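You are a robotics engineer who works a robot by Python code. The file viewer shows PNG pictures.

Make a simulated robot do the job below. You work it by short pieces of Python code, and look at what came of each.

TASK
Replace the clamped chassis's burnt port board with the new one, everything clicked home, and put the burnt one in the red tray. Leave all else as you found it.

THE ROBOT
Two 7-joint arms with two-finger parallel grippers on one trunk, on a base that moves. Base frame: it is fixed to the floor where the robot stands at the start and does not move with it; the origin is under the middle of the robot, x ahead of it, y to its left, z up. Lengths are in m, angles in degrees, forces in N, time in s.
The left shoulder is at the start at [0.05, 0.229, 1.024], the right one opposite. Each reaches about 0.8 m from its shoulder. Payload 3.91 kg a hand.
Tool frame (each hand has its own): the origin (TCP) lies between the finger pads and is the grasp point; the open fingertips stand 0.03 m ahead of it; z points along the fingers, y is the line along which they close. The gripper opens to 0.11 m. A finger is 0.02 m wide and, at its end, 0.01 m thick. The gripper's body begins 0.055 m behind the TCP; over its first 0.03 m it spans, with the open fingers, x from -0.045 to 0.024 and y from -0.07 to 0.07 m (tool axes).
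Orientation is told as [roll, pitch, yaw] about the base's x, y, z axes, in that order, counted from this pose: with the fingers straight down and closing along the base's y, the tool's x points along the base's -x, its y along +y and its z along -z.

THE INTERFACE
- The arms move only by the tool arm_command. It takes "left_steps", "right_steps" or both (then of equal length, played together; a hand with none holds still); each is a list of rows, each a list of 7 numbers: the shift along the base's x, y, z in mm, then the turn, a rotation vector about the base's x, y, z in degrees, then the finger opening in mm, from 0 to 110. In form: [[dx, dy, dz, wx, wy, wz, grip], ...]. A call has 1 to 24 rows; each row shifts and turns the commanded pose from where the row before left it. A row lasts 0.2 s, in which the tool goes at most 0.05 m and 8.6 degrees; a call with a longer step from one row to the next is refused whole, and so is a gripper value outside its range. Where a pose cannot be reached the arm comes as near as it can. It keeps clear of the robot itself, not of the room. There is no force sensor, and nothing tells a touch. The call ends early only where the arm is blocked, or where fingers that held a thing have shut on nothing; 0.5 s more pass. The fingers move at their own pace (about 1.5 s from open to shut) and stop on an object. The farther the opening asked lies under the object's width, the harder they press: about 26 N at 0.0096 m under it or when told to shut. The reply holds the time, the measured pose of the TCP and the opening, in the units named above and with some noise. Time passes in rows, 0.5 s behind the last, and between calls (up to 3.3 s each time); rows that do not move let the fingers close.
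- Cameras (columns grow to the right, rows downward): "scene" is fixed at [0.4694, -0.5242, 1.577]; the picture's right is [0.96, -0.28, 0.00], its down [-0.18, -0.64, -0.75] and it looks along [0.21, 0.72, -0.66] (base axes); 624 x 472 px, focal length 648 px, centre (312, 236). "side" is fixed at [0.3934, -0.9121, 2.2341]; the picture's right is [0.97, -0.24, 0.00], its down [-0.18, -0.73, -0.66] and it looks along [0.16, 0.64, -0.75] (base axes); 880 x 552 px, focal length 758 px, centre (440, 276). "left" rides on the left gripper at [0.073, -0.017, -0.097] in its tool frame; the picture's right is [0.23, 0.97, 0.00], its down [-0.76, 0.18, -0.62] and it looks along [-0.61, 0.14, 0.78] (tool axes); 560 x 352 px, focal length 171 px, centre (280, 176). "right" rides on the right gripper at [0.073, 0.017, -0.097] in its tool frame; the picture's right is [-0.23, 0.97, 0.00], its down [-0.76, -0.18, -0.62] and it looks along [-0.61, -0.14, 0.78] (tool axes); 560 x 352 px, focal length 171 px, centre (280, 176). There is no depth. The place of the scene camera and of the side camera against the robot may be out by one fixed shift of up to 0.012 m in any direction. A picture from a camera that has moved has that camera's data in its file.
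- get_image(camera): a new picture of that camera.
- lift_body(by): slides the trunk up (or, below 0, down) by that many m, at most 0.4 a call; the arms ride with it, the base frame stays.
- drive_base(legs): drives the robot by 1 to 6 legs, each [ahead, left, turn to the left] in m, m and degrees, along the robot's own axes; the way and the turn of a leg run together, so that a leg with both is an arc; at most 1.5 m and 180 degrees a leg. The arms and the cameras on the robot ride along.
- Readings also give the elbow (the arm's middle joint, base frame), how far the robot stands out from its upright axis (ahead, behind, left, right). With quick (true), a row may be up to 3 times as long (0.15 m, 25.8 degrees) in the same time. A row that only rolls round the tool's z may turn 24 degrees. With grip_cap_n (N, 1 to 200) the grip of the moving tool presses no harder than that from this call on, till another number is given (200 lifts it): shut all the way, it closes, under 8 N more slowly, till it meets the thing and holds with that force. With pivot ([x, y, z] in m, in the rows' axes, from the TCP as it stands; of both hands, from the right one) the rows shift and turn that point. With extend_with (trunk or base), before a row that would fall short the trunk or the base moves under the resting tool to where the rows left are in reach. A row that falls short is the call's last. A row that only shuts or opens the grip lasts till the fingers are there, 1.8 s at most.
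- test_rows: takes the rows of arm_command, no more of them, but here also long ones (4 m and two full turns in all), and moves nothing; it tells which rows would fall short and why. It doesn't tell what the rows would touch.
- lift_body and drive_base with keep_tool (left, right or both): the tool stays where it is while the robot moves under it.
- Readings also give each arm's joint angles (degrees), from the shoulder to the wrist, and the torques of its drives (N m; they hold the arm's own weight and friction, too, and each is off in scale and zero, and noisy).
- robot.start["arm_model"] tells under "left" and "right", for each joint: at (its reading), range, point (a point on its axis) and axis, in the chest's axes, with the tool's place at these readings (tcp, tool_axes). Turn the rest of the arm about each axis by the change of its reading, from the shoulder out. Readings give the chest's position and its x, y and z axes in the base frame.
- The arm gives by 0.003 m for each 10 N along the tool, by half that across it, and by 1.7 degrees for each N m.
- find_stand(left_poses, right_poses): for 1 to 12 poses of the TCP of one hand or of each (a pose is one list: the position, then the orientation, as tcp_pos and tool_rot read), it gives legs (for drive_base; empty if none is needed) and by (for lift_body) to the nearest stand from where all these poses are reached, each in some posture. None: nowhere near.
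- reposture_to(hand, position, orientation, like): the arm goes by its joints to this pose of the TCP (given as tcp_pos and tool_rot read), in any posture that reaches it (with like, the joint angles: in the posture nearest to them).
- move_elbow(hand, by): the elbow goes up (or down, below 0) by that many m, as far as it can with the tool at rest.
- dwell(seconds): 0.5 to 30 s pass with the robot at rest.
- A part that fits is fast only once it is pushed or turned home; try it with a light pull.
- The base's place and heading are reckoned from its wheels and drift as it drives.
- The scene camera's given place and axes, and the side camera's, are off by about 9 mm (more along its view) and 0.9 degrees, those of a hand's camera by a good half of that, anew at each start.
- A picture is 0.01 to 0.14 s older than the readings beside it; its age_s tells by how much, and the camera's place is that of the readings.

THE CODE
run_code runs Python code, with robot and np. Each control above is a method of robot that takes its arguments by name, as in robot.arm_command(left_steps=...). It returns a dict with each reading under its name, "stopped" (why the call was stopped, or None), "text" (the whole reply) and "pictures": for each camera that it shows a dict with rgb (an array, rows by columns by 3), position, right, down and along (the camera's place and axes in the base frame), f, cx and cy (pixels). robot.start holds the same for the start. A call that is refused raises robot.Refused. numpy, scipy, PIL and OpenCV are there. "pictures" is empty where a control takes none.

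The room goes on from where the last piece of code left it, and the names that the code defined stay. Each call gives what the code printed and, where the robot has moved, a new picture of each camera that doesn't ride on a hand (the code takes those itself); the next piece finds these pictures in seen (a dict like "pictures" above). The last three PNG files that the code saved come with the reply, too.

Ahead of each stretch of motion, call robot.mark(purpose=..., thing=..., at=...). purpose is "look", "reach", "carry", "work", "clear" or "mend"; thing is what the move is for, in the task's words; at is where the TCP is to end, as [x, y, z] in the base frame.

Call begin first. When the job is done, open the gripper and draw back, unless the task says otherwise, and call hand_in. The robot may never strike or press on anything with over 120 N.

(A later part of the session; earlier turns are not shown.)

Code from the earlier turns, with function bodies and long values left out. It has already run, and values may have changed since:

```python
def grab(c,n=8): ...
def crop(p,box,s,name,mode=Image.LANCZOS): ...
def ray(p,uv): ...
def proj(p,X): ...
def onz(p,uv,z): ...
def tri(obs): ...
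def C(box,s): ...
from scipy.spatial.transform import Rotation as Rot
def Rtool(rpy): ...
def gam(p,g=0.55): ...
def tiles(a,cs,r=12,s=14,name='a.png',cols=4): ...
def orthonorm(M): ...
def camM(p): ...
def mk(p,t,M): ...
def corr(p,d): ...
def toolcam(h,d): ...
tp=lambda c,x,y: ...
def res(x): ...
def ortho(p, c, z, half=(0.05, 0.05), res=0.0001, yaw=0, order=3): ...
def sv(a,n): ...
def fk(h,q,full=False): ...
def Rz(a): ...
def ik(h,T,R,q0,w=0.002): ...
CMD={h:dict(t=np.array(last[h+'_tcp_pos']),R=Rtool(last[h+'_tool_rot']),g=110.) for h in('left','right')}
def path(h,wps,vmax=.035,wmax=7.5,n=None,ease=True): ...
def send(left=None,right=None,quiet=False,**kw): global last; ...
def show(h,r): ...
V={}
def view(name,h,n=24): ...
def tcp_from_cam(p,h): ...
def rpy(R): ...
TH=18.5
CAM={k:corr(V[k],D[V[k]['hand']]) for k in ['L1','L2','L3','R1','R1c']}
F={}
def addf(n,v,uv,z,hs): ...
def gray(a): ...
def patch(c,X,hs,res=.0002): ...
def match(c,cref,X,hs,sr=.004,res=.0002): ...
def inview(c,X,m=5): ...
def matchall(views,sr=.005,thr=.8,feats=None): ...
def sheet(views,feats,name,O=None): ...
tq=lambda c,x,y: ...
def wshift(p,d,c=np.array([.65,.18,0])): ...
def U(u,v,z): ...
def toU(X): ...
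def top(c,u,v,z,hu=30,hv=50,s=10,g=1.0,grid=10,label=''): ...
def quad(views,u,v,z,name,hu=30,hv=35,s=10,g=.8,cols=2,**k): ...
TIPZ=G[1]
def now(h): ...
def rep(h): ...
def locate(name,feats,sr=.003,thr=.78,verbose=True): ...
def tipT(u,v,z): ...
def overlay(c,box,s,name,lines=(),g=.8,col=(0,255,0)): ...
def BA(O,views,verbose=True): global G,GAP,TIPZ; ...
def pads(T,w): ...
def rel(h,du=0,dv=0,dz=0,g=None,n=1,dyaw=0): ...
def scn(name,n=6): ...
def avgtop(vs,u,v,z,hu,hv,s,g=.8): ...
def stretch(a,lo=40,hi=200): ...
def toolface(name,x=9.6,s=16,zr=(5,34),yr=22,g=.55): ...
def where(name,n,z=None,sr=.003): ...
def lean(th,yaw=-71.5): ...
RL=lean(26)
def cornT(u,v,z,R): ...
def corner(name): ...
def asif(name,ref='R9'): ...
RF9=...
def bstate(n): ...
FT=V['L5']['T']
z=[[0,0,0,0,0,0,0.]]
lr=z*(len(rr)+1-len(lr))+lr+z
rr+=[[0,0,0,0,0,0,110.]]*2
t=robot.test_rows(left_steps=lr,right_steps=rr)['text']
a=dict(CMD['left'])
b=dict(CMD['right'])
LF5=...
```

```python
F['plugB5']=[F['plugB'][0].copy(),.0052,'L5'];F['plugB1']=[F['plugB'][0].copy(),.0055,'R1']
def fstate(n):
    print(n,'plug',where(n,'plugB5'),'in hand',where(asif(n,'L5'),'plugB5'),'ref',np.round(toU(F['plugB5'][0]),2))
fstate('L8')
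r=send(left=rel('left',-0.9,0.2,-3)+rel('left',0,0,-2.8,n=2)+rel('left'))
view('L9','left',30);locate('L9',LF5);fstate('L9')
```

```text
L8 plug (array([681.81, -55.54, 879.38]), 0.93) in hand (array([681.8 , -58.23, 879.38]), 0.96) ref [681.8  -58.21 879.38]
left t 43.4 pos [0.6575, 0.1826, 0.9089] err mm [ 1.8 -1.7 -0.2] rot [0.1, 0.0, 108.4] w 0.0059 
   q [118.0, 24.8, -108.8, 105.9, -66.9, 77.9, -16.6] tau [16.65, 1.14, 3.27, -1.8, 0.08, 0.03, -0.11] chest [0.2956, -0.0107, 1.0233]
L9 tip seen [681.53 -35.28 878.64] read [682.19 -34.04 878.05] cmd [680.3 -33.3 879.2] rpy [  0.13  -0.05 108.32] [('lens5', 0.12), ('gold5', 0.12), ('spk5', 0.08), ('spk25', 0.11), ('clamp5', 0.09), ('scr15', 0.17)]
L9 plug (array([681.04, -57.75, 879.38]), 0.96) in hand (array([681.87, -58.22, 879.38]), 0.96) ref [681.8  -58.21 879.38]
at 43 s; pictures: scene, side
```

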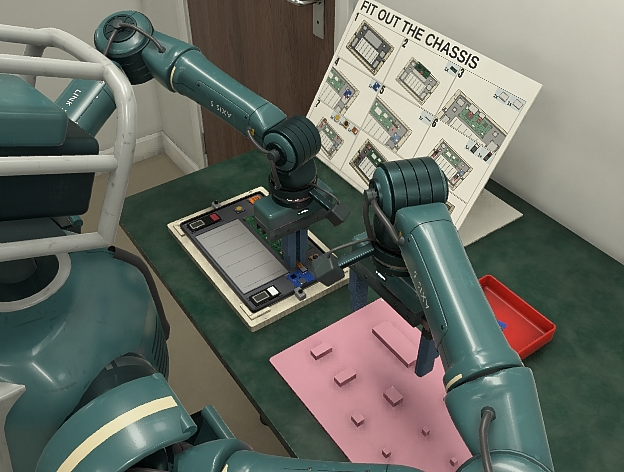

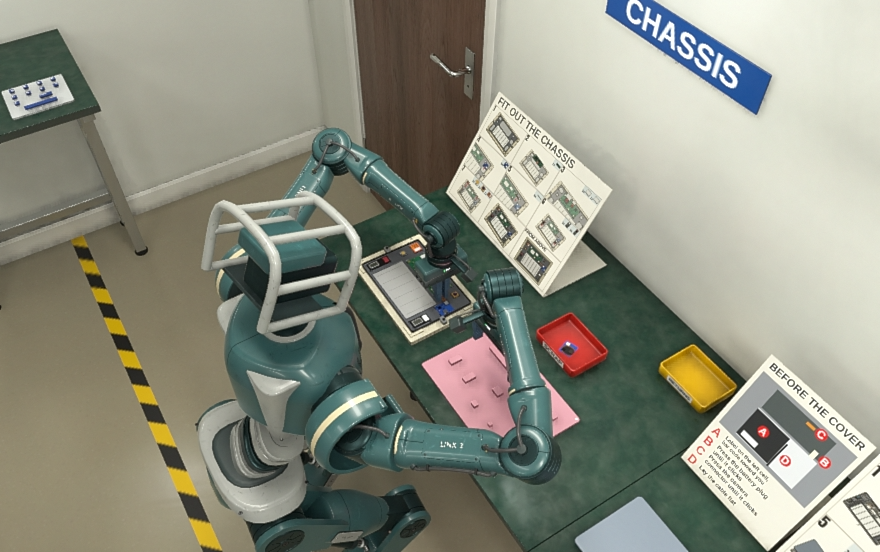

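```python
r=send(left=rel('left',0.35,0.8,-0.5)+rel('left',0,0,-1.5,n=2)+rel('left'))
view('L10','left',30);locate('L10',LF5);fstate('L10')
```

```text
left t 44.3 pos [0.6554, 0.1849, 0.9063] err mm [-0.4 -0.3 -0.8] rot [0.1, 0.0, 108.5] w 0.0059 
   q [117.8, 25.1, -109.0, 106.2, -67.2, 77.6, -16.6] tau [16.87, 0.76, 3.01, -1.42, 0.12, 0.28, -0.01] chest [0.2956, -0.0108, 1.0233]
L10 tip seen [681.52 -33.86 876.46] read [681.57 -34.3  876.44] cmd [680.65 -32.5  877.2 ] rpy [  0.06   0.08 108.28] [('lens5', 0.14), ('gold5', 0.13), ('spk5', 0.11), ('spk25', 0.13), ('clamp5', 0.04), ('scr15', 0.05)]
L10 plug (array([681.38, -57.21, 879.38]), 0.96) in hand (array([681.91, -58.21, 879.38]), 0.96) ref [681.8  -58.21 879.38]
at 44 s; pictures: scene, side
```

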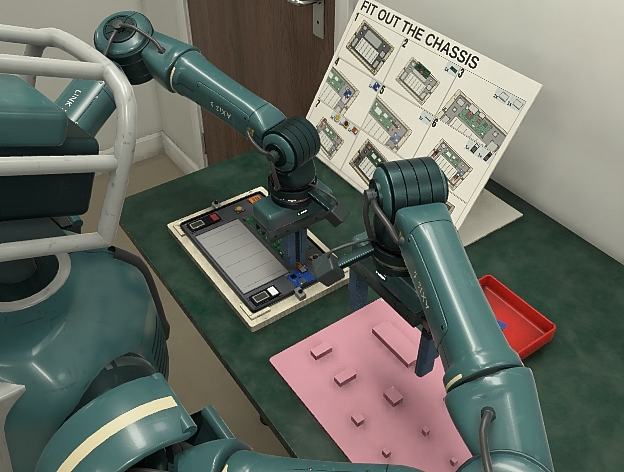

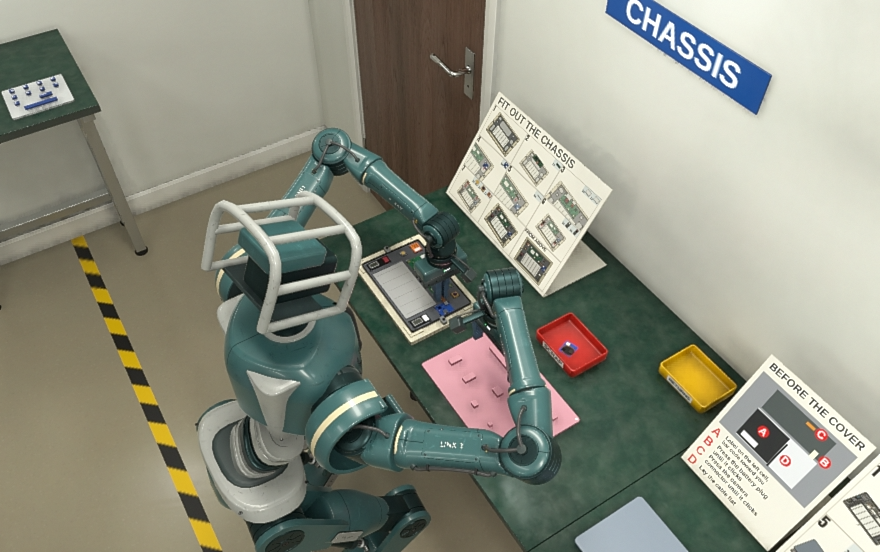

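```python
r=send(left=rel('left',0.35,-0.55,-0.3)+rel('left',0,0,-1.7,n=2)+rel('left'))
view('L11','left',30);locate('L11',LF5);fstate('L11')
RF1=['lens1','spk1','clamp1']
view('R27','right',24);locate('R27',RF1);print(where('R27','plugB1'))
V['tmp']=V['R1e'];locate('tmp',RF1);print(where('tmp','plugB1'))
quad(['L11','L5','R27','R1e'],680,-55,879.3,'a.png',hu=18,hv=25,s=14,grid=5)
```

```text
left t 45.2 pos [0.6577, 0.1831, 0.9061] err mm [ 1.4 -1.6  1. ] rot [0.1, 0.0, 108.3] w 0.0059 
   q [117.6, 24.9, -109.0, 106.0, -67.3, 77.6, -16.6] tau [15.91, 1.5, 2.97, -1.18, -0.11, -0.1, 0.02] chest [0.2954, -0.0108, 1.0233]
L11 tip seen [681.91 -34.42 875.31] read [682.47 -33.64 874.94] cmd [681.   -33.05 875.2 ] rpy [  0.09  -0.06 108.27] [('lens5', 0.09), ('gold5', 0.1), ('spk5', 0.03), ('spk25', 0.07), ('clamp5', 0.04), ('scr15', 0.15)]
L11 plug (array([681.93, -58.27, 879.38]), 0.96) in hand (array([681.89, -58.2 , 879.38]), 0.96) ref [681.8  -58.21 879.38]
R27 tip seen [ 645.47 -293.37  975.72] read [ 645.55 -293.18  975.58] cmd [ 647. -293.  975.] rpy [ 0.29  0.06 18.38] [('lens1', 0.11), ('spk1', 0.08), ('clamp1', 0.02)]
(array([681.16, -59.19, 879.38]), 0.78)
tmp tip seen [ 647.4  -293.47  980.92] read [ 647.31 -293.45  981.  ] cmd [ 646.72 -292.82  980.63] rpy [ 0.17 -0.1  19.37] [('lens1', 0.09), ('spk1', 0.03), ('clamp1', 0.05)]
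(array([681.61, -58.17, 879.38]), 0.95)
at 45 s; pictures: scene, side, a.png
```

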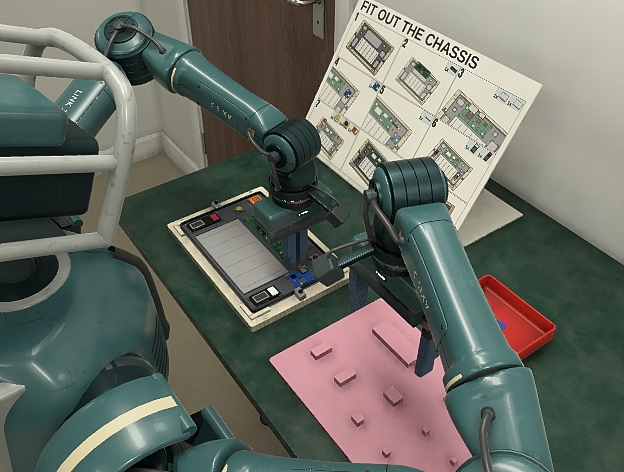

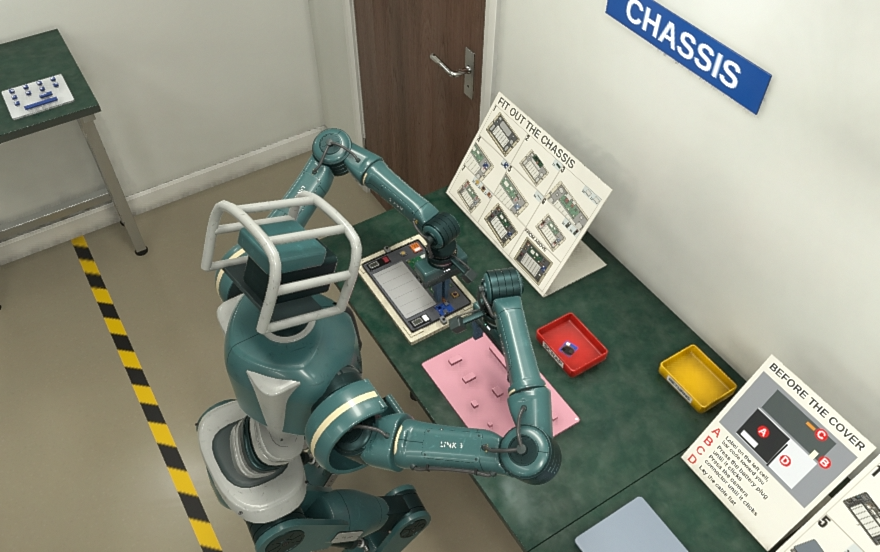

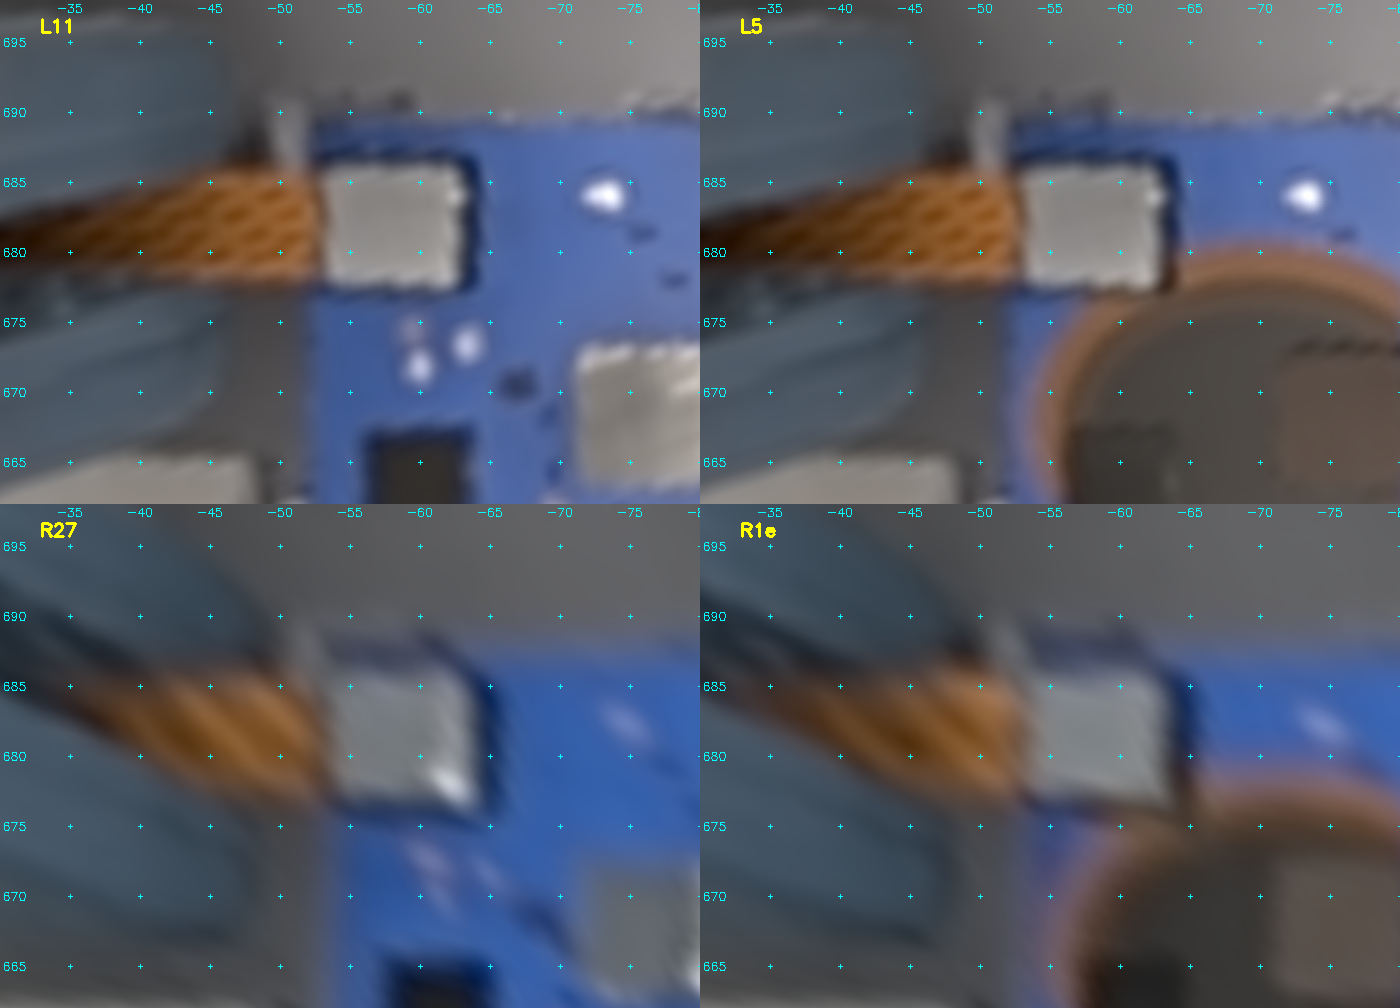

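```python
robot.mark(purpose="work",thing="flex cable on the new port board",at=list(map(float,FT[0])))
r=send(left=rel('left',0,0,-5.0,n=4)+rel('left',n=2))
view('L12','left',24);locate('L12',LF5);fstate('L12')
```

```text
left t 46.5 pos [0.6576, 0.183, 0.9061] err mm [ 1.3 -1.7  6. ] rot [0.0, 0.1, 108.3] w 0.0059 
   q [117.5, 24.9, -109.0, 105.9, -67.4, 77.6, -16.6] tau [11.28, -0.56, 1.33, -0.84, -0.29, -0.76, -0.06] chest [0.2957, -0.0098, 1.0234]
L12 tip seen [681.95 -34.45 875.32] read [682.56 -33.68 874.98] cmd [681.   -33.05 870.2 ] rpy [  0.01  -0.03 108.29] [('lens5', 0.11), ('gold5', 0.12), ('spk5', 0.04), ('spk25', 0.06), ('clamp5', 0.06), ('scr15', 0.17)]
L12 plug (array([681.98, -58.28, 879.38]), 0.96) in hand (array([681.89, -58.19, 879.38]), 0.96) ref [681.8  -58.21 879.38]
at 47 s; pictures: scene, side
```

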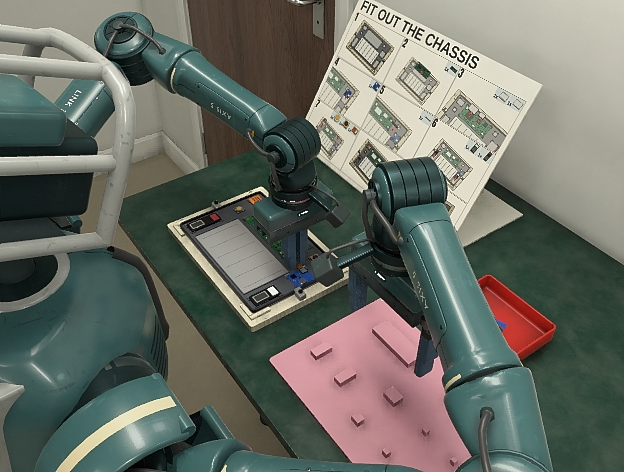

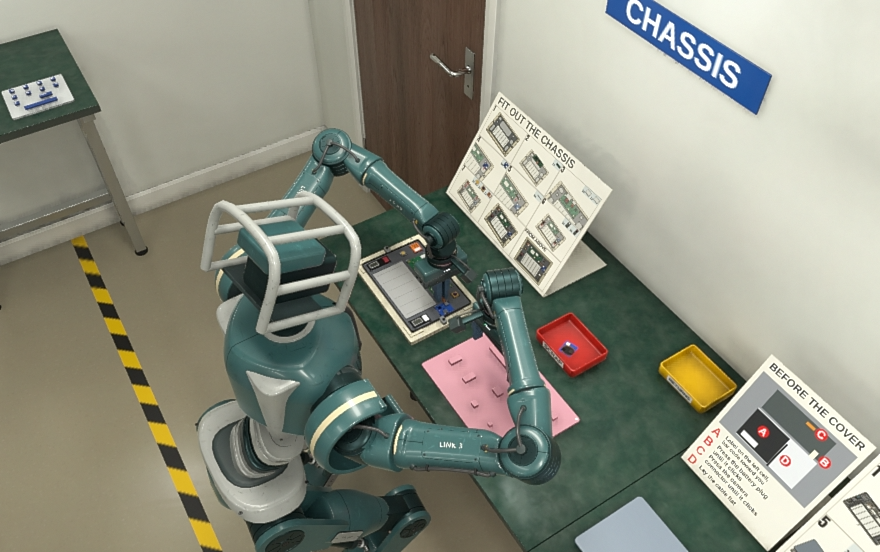

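```python
r=send(left=rel('left',0,0,5.4,n=3)+rel('left',0,0,1.4,n=2)+rel('left',n=1))
view('L13','left',24);locate('L13',LF5);fstate('L13')
```

```text
left t 47.8 pos [0.6578, 0.183, 0.9062] err mm [ 1.5 -1.7 -0.7] rot [0.2, 0.0, 108.3] w 0.0059 
   q [117.5, 24.8, -108.9, 105.9, -67.2, 77.8, -16.6] tau [16.92, 0.93, 3.5, -1.96, -0.24, -0.3, -0.03] chest [0.2943, -0.0116, 1.0248]
L13 tip seen [682.03 -34.47 875.37] read [682.59 -33.73 875.04] cmd [681.   -33.05 877.  ] rpy [  0.19  -0.12 108.29] [('lens5', 0.11), ('gold5', 0.12), ('spk5', 0.03), ('spk25', 0.07), ('clamp5', 0.07), ('scr15', 0.19)]
L13 plug (array([682.07, -58.31, 879.38]), 0.96) in hand (array([681.9 , -58.2 , 879.38]), 0.96) ref [681.8  -58.21 879.38]
at 48 s; pictures: scene, side
```

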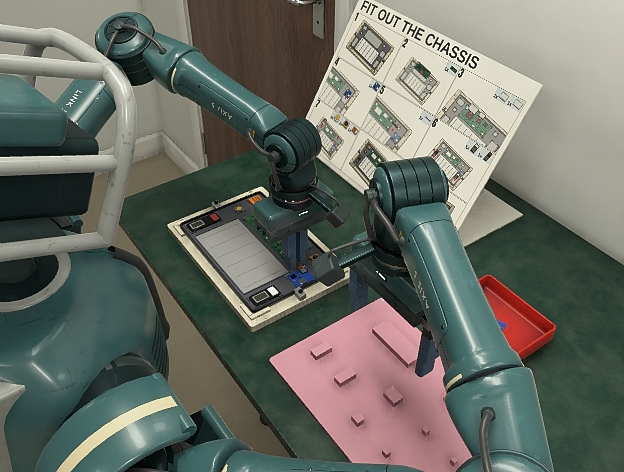

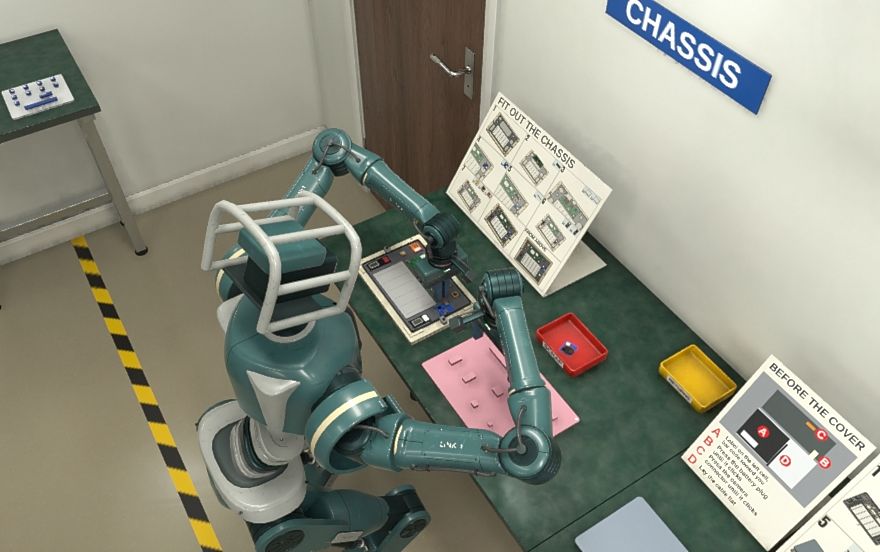

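```python
r=send(left=rel('left',0,0,0.9,n=2)+rel('left',n=1))
view('L14','left',24);locate('L14',LF5);fstate('L14')
```

```text
left t 48.5 pos [0.6578, 0.183, 0.9062] err mm [ 1.5 -1.7 -1.6] rot [0.3, -0.1, 108.3] w 0.0059 
   q [117.5, 24.8, -108.9, 105.8, -67.2, 77.9, -16.6] tau [19.63, 1.13, 4.05, -2.9, -0.16, -0.07, -0.13] chest [0.2945, -0.0116, 1.0248]
L14 tip seen [682.05 -34.5  875.52] read [681.51 -33.99 876.24] cmd [681.   -33.05 877.9 ] rpy [  0.18  -0.19 108.21] [('lens5', 0.13), ('gold5', 0.18), ('spk5', 0.07), ('spk25', 0.1), ('clamp5', 0.1), ('scr15', 0.16)]
L14 plug (array([682.04, -58.3 , 879.38]), 0.96) in hand (array([681.9 , -58.21, 879.38]), 0.96) ref [681.8  -58.21 879.38]
at 49 s; pictures: scene, side
```

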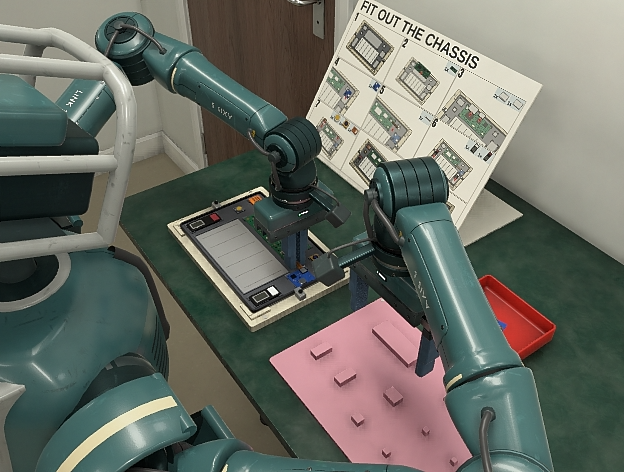

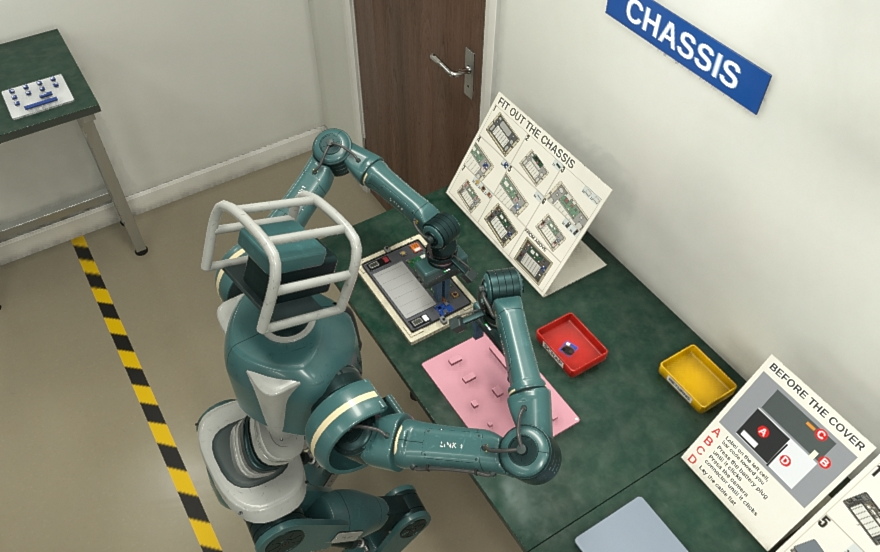

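```python
robot.mark(purpose="clear",thing="flex cable on the new port board",at=list(map(float,tipT(681,-33,884))))
r=send(left=rel('left',0,0,-0.9,g=13)+rel('left',g=13))
view('L15','left',24);locate('L15',LF5);print(where('L15','plugB5'))
F['plugA4']=[F['plugA'][0].copy(),.0045,'L4b'];print(where('L15','plugA4'),toU(F['plugA4'][0]))
quad(['L15','L4b'],680,-40,879.3,'a.png',hu=22,hv=48,s=14,grid=5,cols=1)
```

```text
left t 49.3 pos [0.6589, 0.1838, 0.9069] err mm [ 2.6 -0.9  0. ] rot [0.2, 0.0, 108.5] w 0.013 
   q [117.6, 24.9, -108.8, 105.8, -67.2, 77.8, -16.6] tau [16.59, 1.0, 3.08, -1.63, 0.09, 0.15, -0.06] chest [0.2945, -0.0117, 1.0249]
L15 tip seen [682.92 -35.21 876.63] read [683.1  -35.66 877.26] cmd [681.   -33.05 877.  ] rpy [  0.03  -0.01 108.26] [('lens5', 0.13), ('gold5', 0.85), ('spk5', 0.03), ('spk25', 0.05), ('clamp5', 0.06), ('scr15', 0.17)]
(array([682.77, -58.23, 879.38]), 0.91)
(array([681.29,  -9.97, 879.25]), 0.69) [681.6391  -9.6383 879.2523]
at 49 s; pictures: scene, side, a.png
```

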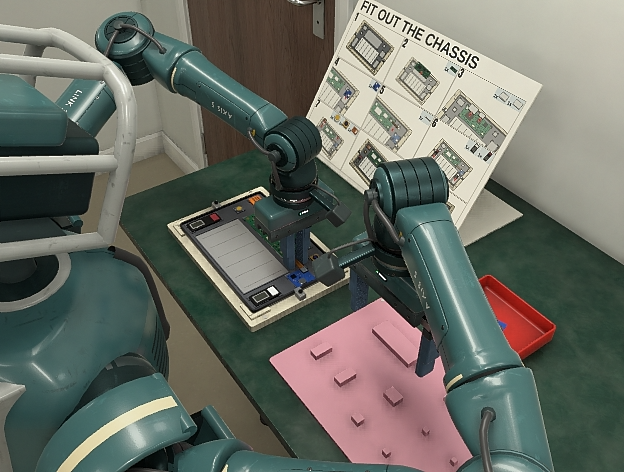

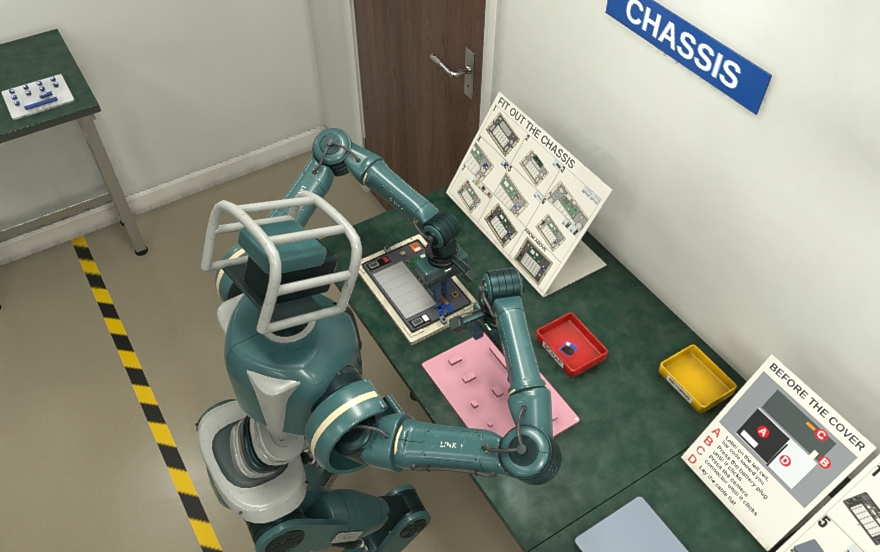

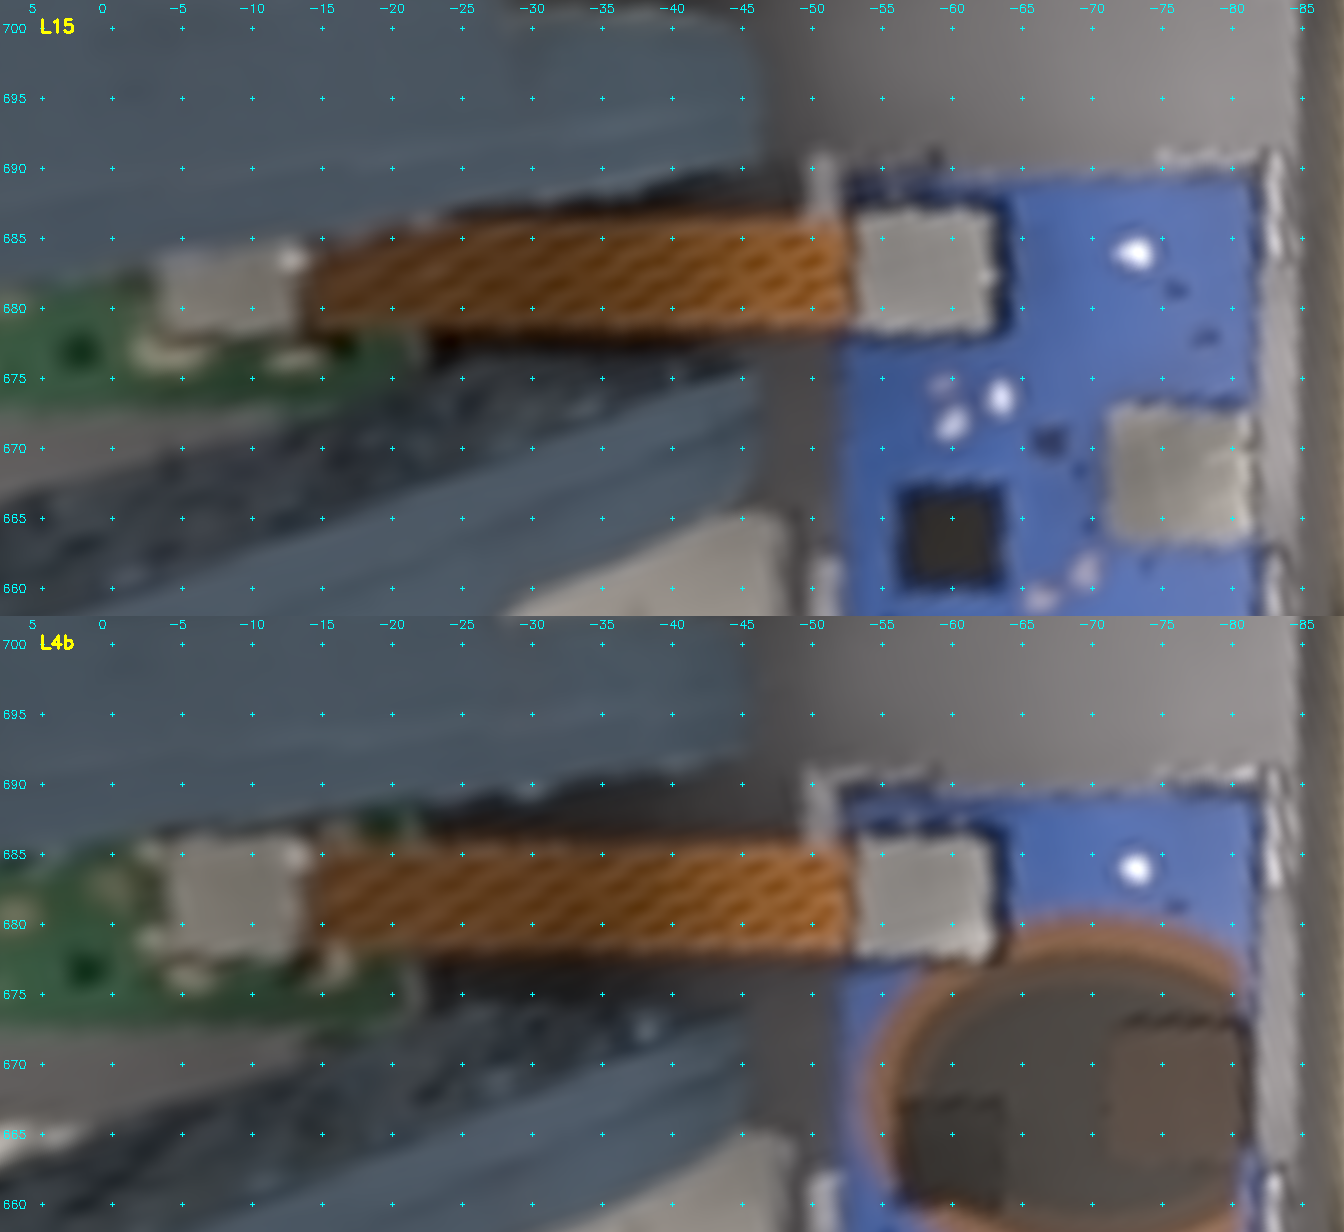

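```python
view('L15b','left',40);locate('L15b',['lens5','spk5','spk25','clamp5','scr15']);print(where('L15b','plugB5'),where('L15b','plugB'),where('L4b','plugB5'),where('L4b','plugB'))
view('R28','right',40);locate('R28',RF1);scn('SC15')
quad(['R28','R1d'],680,-40,879.3,'a.png',hu=20,hv=48,s=14,grid=5,cols=1)
def ribbon(n,z=879.0,vs=(-16,-22,-28,-34,-40,-46,-50)):
    out=[]
    for v in vs:
        a=ortho(CAM[n],U(682,v,z),z*1e-3,(.007,.0025),1e-4,TH);s=np.clip(a[...,0]-a[...,2],0,None).mean(1);s=np.clip(s/np.median(s[50:90]),0,1)
        u=689-(np.arange(140)+.5)*.1;k=np.where(s>.5)[0];out.append((round(u[k[0]],1),round(u[k[-1]],1)))
    print(n,[(float(a),float(b)) for a,b in out])
for n in['L3','L4b','L5','L12','L14','L15b','R1','R1d','R27','R28']:ribbon(n)
```

```text
L15b tip seen [682.98 -35.22 876.79] read [683.1  -35.66 877.26] cmd [681.   -33.05 877.  ] rpy [  0.01  -0.02 108.25] [('lens5', 0.09), ('spk5', 0.06), ('spk25', 0.09), ('clamp5', 0.04), ('scr15', 0.06)]
(array([682.8 , -58.18, 879.38]), 0.91) (array([682.68, -58.19, 879.38]), 0.9) (array([681.92, -58.25, 879.38]), 0.95) (array([681.7 , -58.24, 879.38]), 0.97)
R28 tip seen [ 645.9  -294.13  975.96] read [ 646.04 -293.78  975.65] cmd [ 647. -293.  975.] rpy [ 0.3   0.08 18.37] [('lens1', 0.19), ('spk1', 0.14), ('clamp1', 0.04)]
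L3 [(686.0, 677.4), (685.8, 678.2), (685.8, 678.2), (685.6, 678.0), (685.6, 678.0), (685.8, 678.0), (685.6, 678.2)]
L4b [(685.8, 677.6), (685.6, 678.0), (685.8, 678.0), (685.6, 678.0), (685.6, 678.0), (685.6, 678.0), (685.4, 678.0)]
code61:8: RuntimeWarning: divide by zero encountered in divide
  a=ortho(CAM[n],U(682,v,z),z*1e-3,(.007,.0025),1e-4,TH);s=np.clip(a[...,0]-a[...,2],0,None).mean(1);s=np.clip(s/np.median(s[50:90]),0,1)
code61:8: RuntimeWarning: invalid value encountered in divide
  a=ortho(CAM[n],U(682,v,z),z*1e-3,(.007,.0025),1e-4,TH);s=np.clip(a[...,0]-a[...,2],0,None).mean(1);s=np.clip(s/np.median(s[50:90]),0,1)
L5 [(679.4, 676.4), (680.4, 677.6), (682.0, 678.2), (682.6, 679.0), (684.0, 678.6), (685.4, 678.2), (685.4, 678.2)]
L12 [(679.2, 677.0), (680.4, 677.8), (682.0, 678.4), (682.8, 679.0), (684.0, 678.8), (685.6, 678.2), (685.6, 678.2)]
L14 [(678.2, 676.8), (680.2, 678.0), (682.2, 678.4), (682.8, 679.2), (684.2, 678.8), (685.6, 678.2), (685.6, 678.2)]
L15b [(684.2, 678.2), (685.4, 678.4), (686.2, 678.4), (686.2, 678.4), (686.4, 678.4), (686.4, 678.6), (686.2, 678.8)]
R1 [(686.2, 678.2), (685.8, 678.0), (685.8, 678.0), (685.8, 678.0), (685.8, 677.8), (685.8, 678.0), (685.4, 678.0)]
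R1d [(688.4, 684.2), (688.0, 681.8), (686.0, 680.8), (685.6, 678.6), (686.0, 678.2), (685.8, 678.2), (685.8, 678.0)]
Traceback (most recent call last):
  File "code61", line 11, in <module>
    for n in['L3','L4b','L5','L12','L14','L15b','R1','R1d','R27','R28']:ribbon(n)
                                                                        ~~~~~~^^^
  File "code61", line 9, in ribbon
    u=689-(np.arange(140)+.5)*.1;k=np.where(s>.5)[0];out.append((round(u[k[0]],1),round(u[k[-1]],1)))
                                                                         ~^^^
IndexError: index 0 is out of bounds for axis 0 with size 0
at 49 s; pictures: a.png
```

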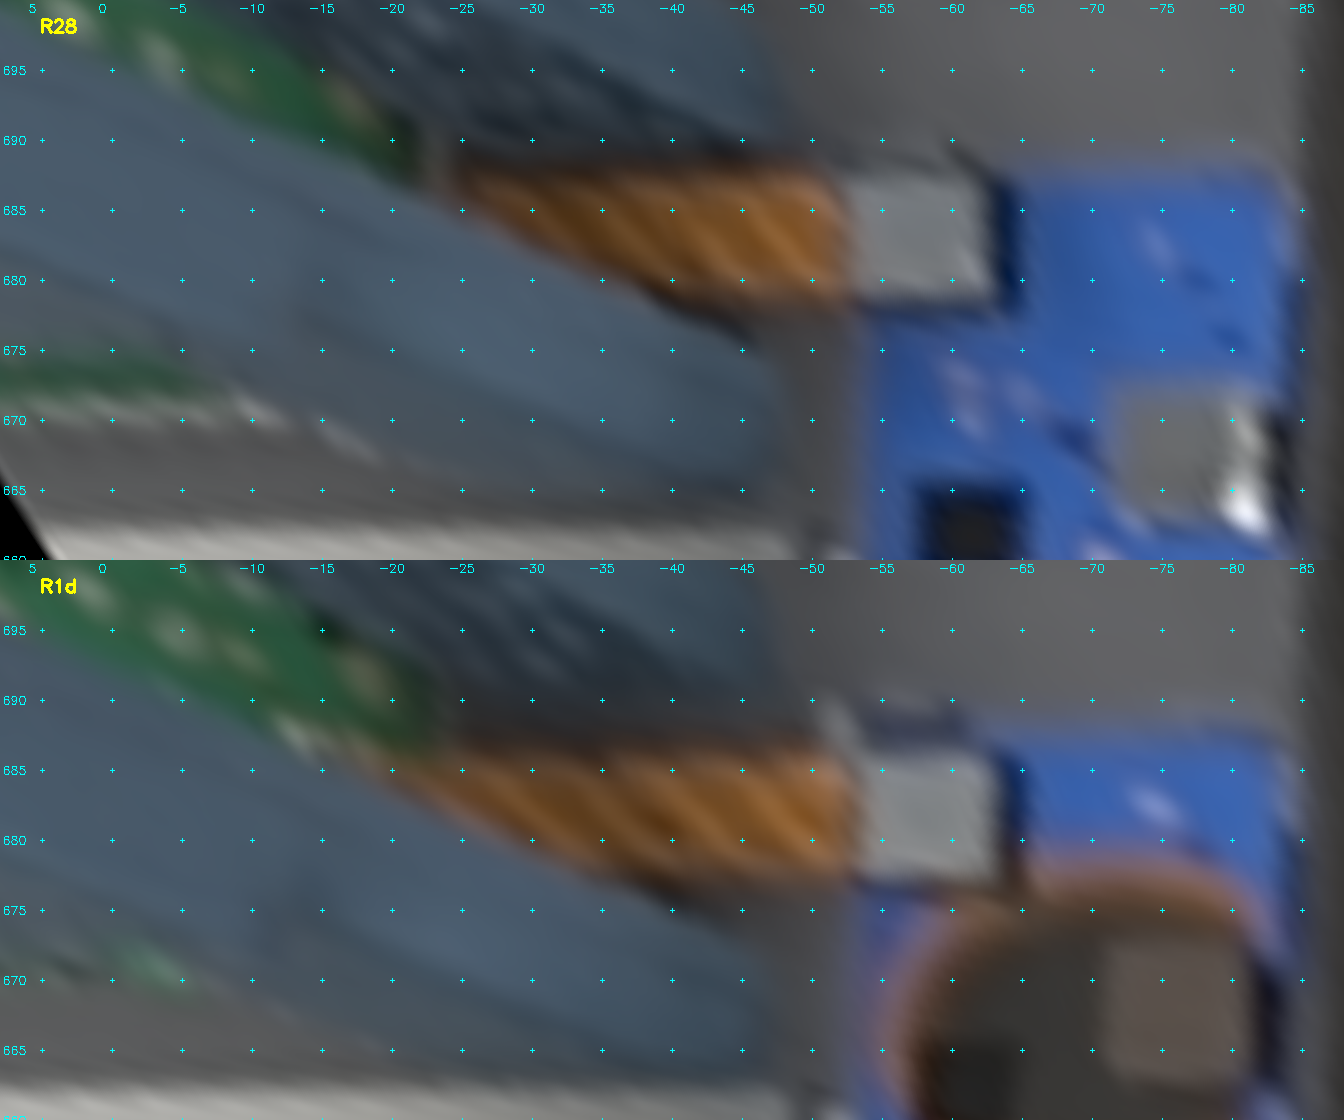

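```python
def redge(n,v,z=879.0,hw=3.5):
    a=ortho(CAM[n],U(682,v,z),z*1e-3,(.009,hw*1e-3),1e-4,TH);s=np.clip(a[...,0]-a[...,2],0,None).mean(1);s=s/max(np.percentile(s,75),1)
    u=691-(np.arange(180)+.5)*.1;k=np.where(s>.5)[0]
    return (round(float(u[k[0]]),2),round(float(u[k[-1]]),2)) if len(k) else None
for n in['L4b','L15b','R1','R1d','R28','SC','SC15']:print(n,[redge(n,v) for v in(-19,-25,-31,-37,-43,-48)])
quad(['L15b','L4b'],680,-12,879.3,'a.png',hu=12,hv=16,s=22,grid=5,cols=2,g=.6)
quad(['SC15','SC'],680,-40,879.3,'b.png',hu=20,hv=48,s=14,grid=5,cols=1)
```

```text
L4b [(685.75, 677.75), (685.85, 677.85), (685.85, 677.95), (685.65, 677.85), (685.75, 677.95), (685.65, 677.95)]
L15b [(684.95, 678.25), (685.95, 678.25), (686.35, 678.25), (686.35, 678.25), (686.45, 678.45), (686.25, 678.65)]
R1 [(686.15, 677.85), (686.05, 677.65), (686.05, 677.75), (685.95, 677.65), (686.05, 677.75), (685.85, 677.75)]
R1d [(690.95, 682.85), (687.05, 681.15), (686.25, 679.25), (686.15, 678.05), (686.15, 677.85), (686.05, 677.75)]
R28 [(688.05, 687.75), (688.85, 683.75), (687.95, 681.95), (687.55, 680.35), (687.55, 679.35), (687.35, 679.05)]
SC [(686.15, 677.65), (686.15, 677.55), (686.05, 677.65), (686.05, 677.65), (686.05, 677.65), (685.95, 677.55)]
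SC15 [None, None, (688.45, 683.05), (687.95, 680.95), (687.75, 679.45), (687.75, 679.25)]
at 49 s; pictures: a.png, b.png
```

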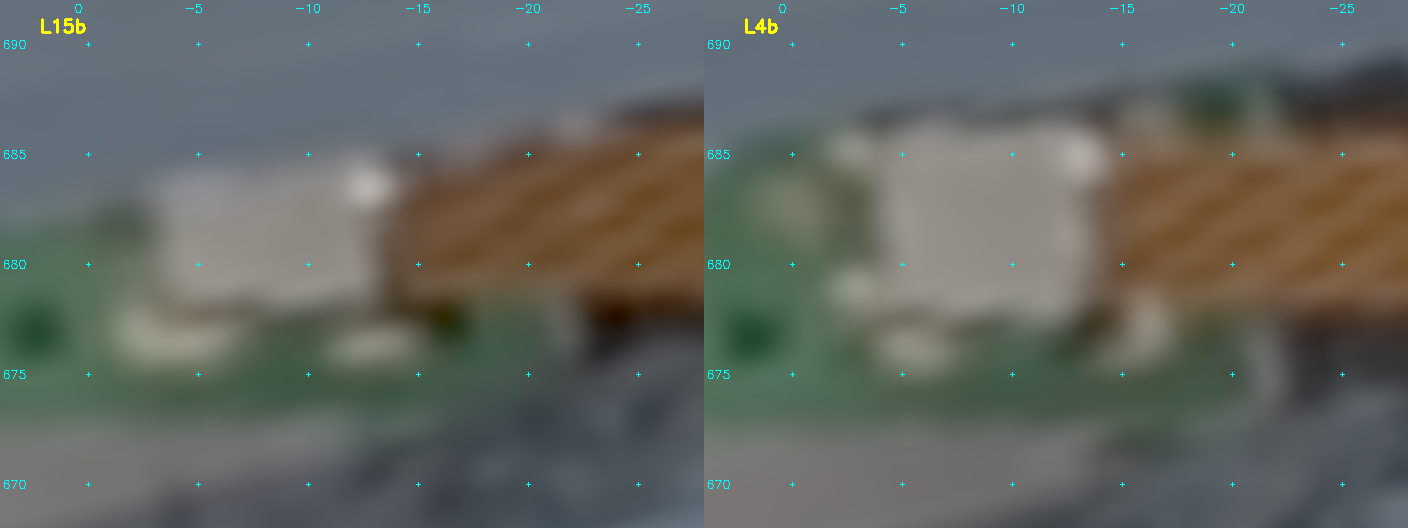

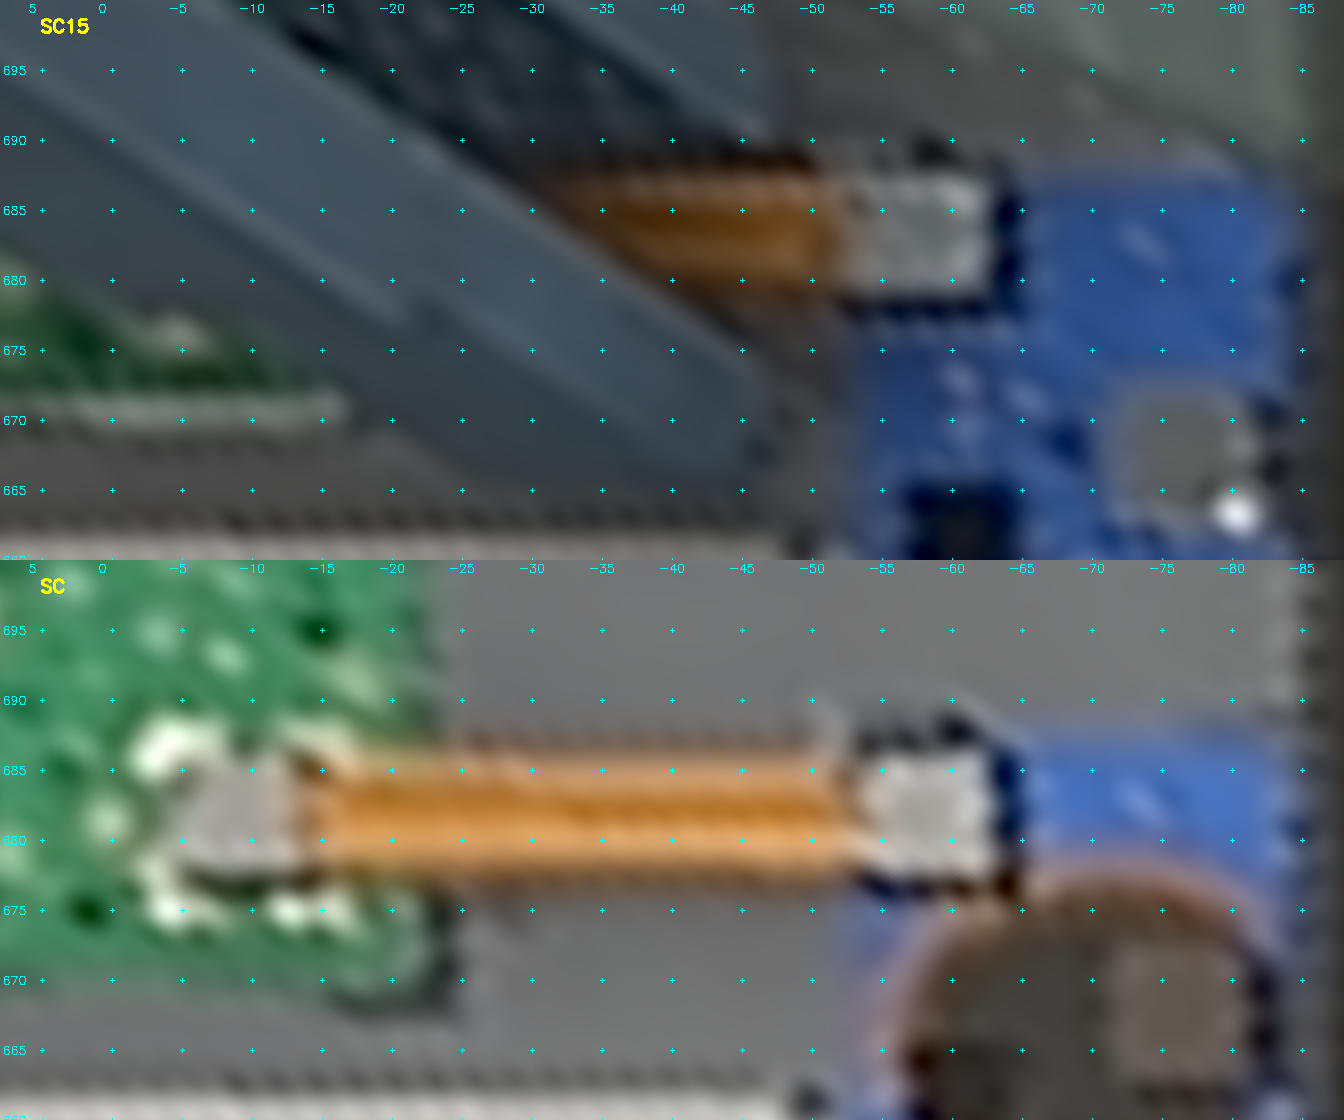

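```python
robot.mark(purpose="mend",thing="flex cable on the new port board",at=list(map(float,FT[0])))
LF5b=['lens5','spk5','spk25','clamp5','scr15','gold5']
r=send(left=rel('left',-0.2,0.2,0.5)+rel('left',g=0),grip_cap_n=12)
view('L16','left',24);locate('L16',LF5b);fstate('L16')
view('R29','right',24);locate('R29',RF1);scn('SC16');print([redge(n,-48.5,hw=2.5) for n in['L16','R29','SC16','L12','R27']])
if 0.005<r['left_gripper_width']<0.007:
    r=send(left=rel('left',0,0,3)+rel('left',-0.6,0.5,5,n=2)+rel('left'))
    view('L17','left',24);locate('L17',LF5b);fstate('L17')
    view('R30','right',24);locate('R30',RF1)
    crop(gam(V['L17'],.8),(225,70,345,190),9,'a.png');crop(gam(V['R30'],.8),(435,55,560,160),9,'b.png')
```

```text
left t 50.2 pos [0.657, 0.1834, 0.9075] err mm [ 1.  -1.5  0.1] rot [0.1, 0.1, 108.4] w 0.0059 
   q [117.6, 25.0, -108.8, 106.0, -67.2, 77.8, -16.5] tau [17.05, 1.56, 3.36, -1.61, 0.14, 0.15, -0.03] chest [0.2945, -0.0117, 1.0249]
L16 tip seen [681.94 -34.61 876.54] read [682.11 -34.83 878.23] cmd [680.8  -32.85 877.5 ] rpy [  0.08   0.04 108.26] [('lens5', 0.19), ('spk5', 0.03), ('spk25', 0.05), ('clamp5', 0.09), ('scr15', 0.13), ('gold5', 0.32)]
L16 plug (array([681.76, -58.22, 879.38]), 0.93) in hand (array([681.88, -58.49, 879.38]), 0.92) ref [681.8  -58.21 879.38]
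R29 tip seen [ 645.91 -294.06  975.94] read [ 645.95 -293.76  975.65] cmd [ 647. -293.  975.] rpy [ 0.3   0.07 18.37] [('lens1', 0.12), ('spk1', 0.12), ('clamp1', 0.06)]
[(685.55, 677.75), (686.35, 678.35), (686.45, 678.35), (685.75, 678.05), (685.55, 677.65)]
left t 51.2 pos [0.6574, 0.183, 0.9155] err mm [ 2.1 -2.2  0.1] rot [0.1, 0.1, 108.5] w 0.0059 
   q [118.3, 25.1, -108.0, 105.6, -66.4, 78.8, -16.9] tau [17.66, 1.39, 3.27, -1.84, 0.13, 0.23, -0.07] chest [0.2945, -0.0117, 1.0249]
L17 tip seen [681.92 -34.65 885.05] read [681.46 -35.72 885.56] cmd [680.2  -32.35 885.5 ] rpy [  0.1    0.15 108.28] [('lens5', 0.23), ('spk5', 0.08), ('spk25', 0.1), ('clamp5', 0.06), ('scr15', 0.09)]
L17 plug None in hand (array([681.9 , -58.43, 879.38]), 0.92) ref [681.8  -58.21 879.38]
R30 tip seen [ 645.92 -294.09  975.95] read [ 646.07 -293.69  975.65] cmd [ 647. -293.  975.] rpy [ 0.29  0.08 18.37] [('lens1', 0.19), ('spk1', 0.15), ('clamp1', 0.04)]
at 51 s; pictures: scene, side, a.png, b.png
```

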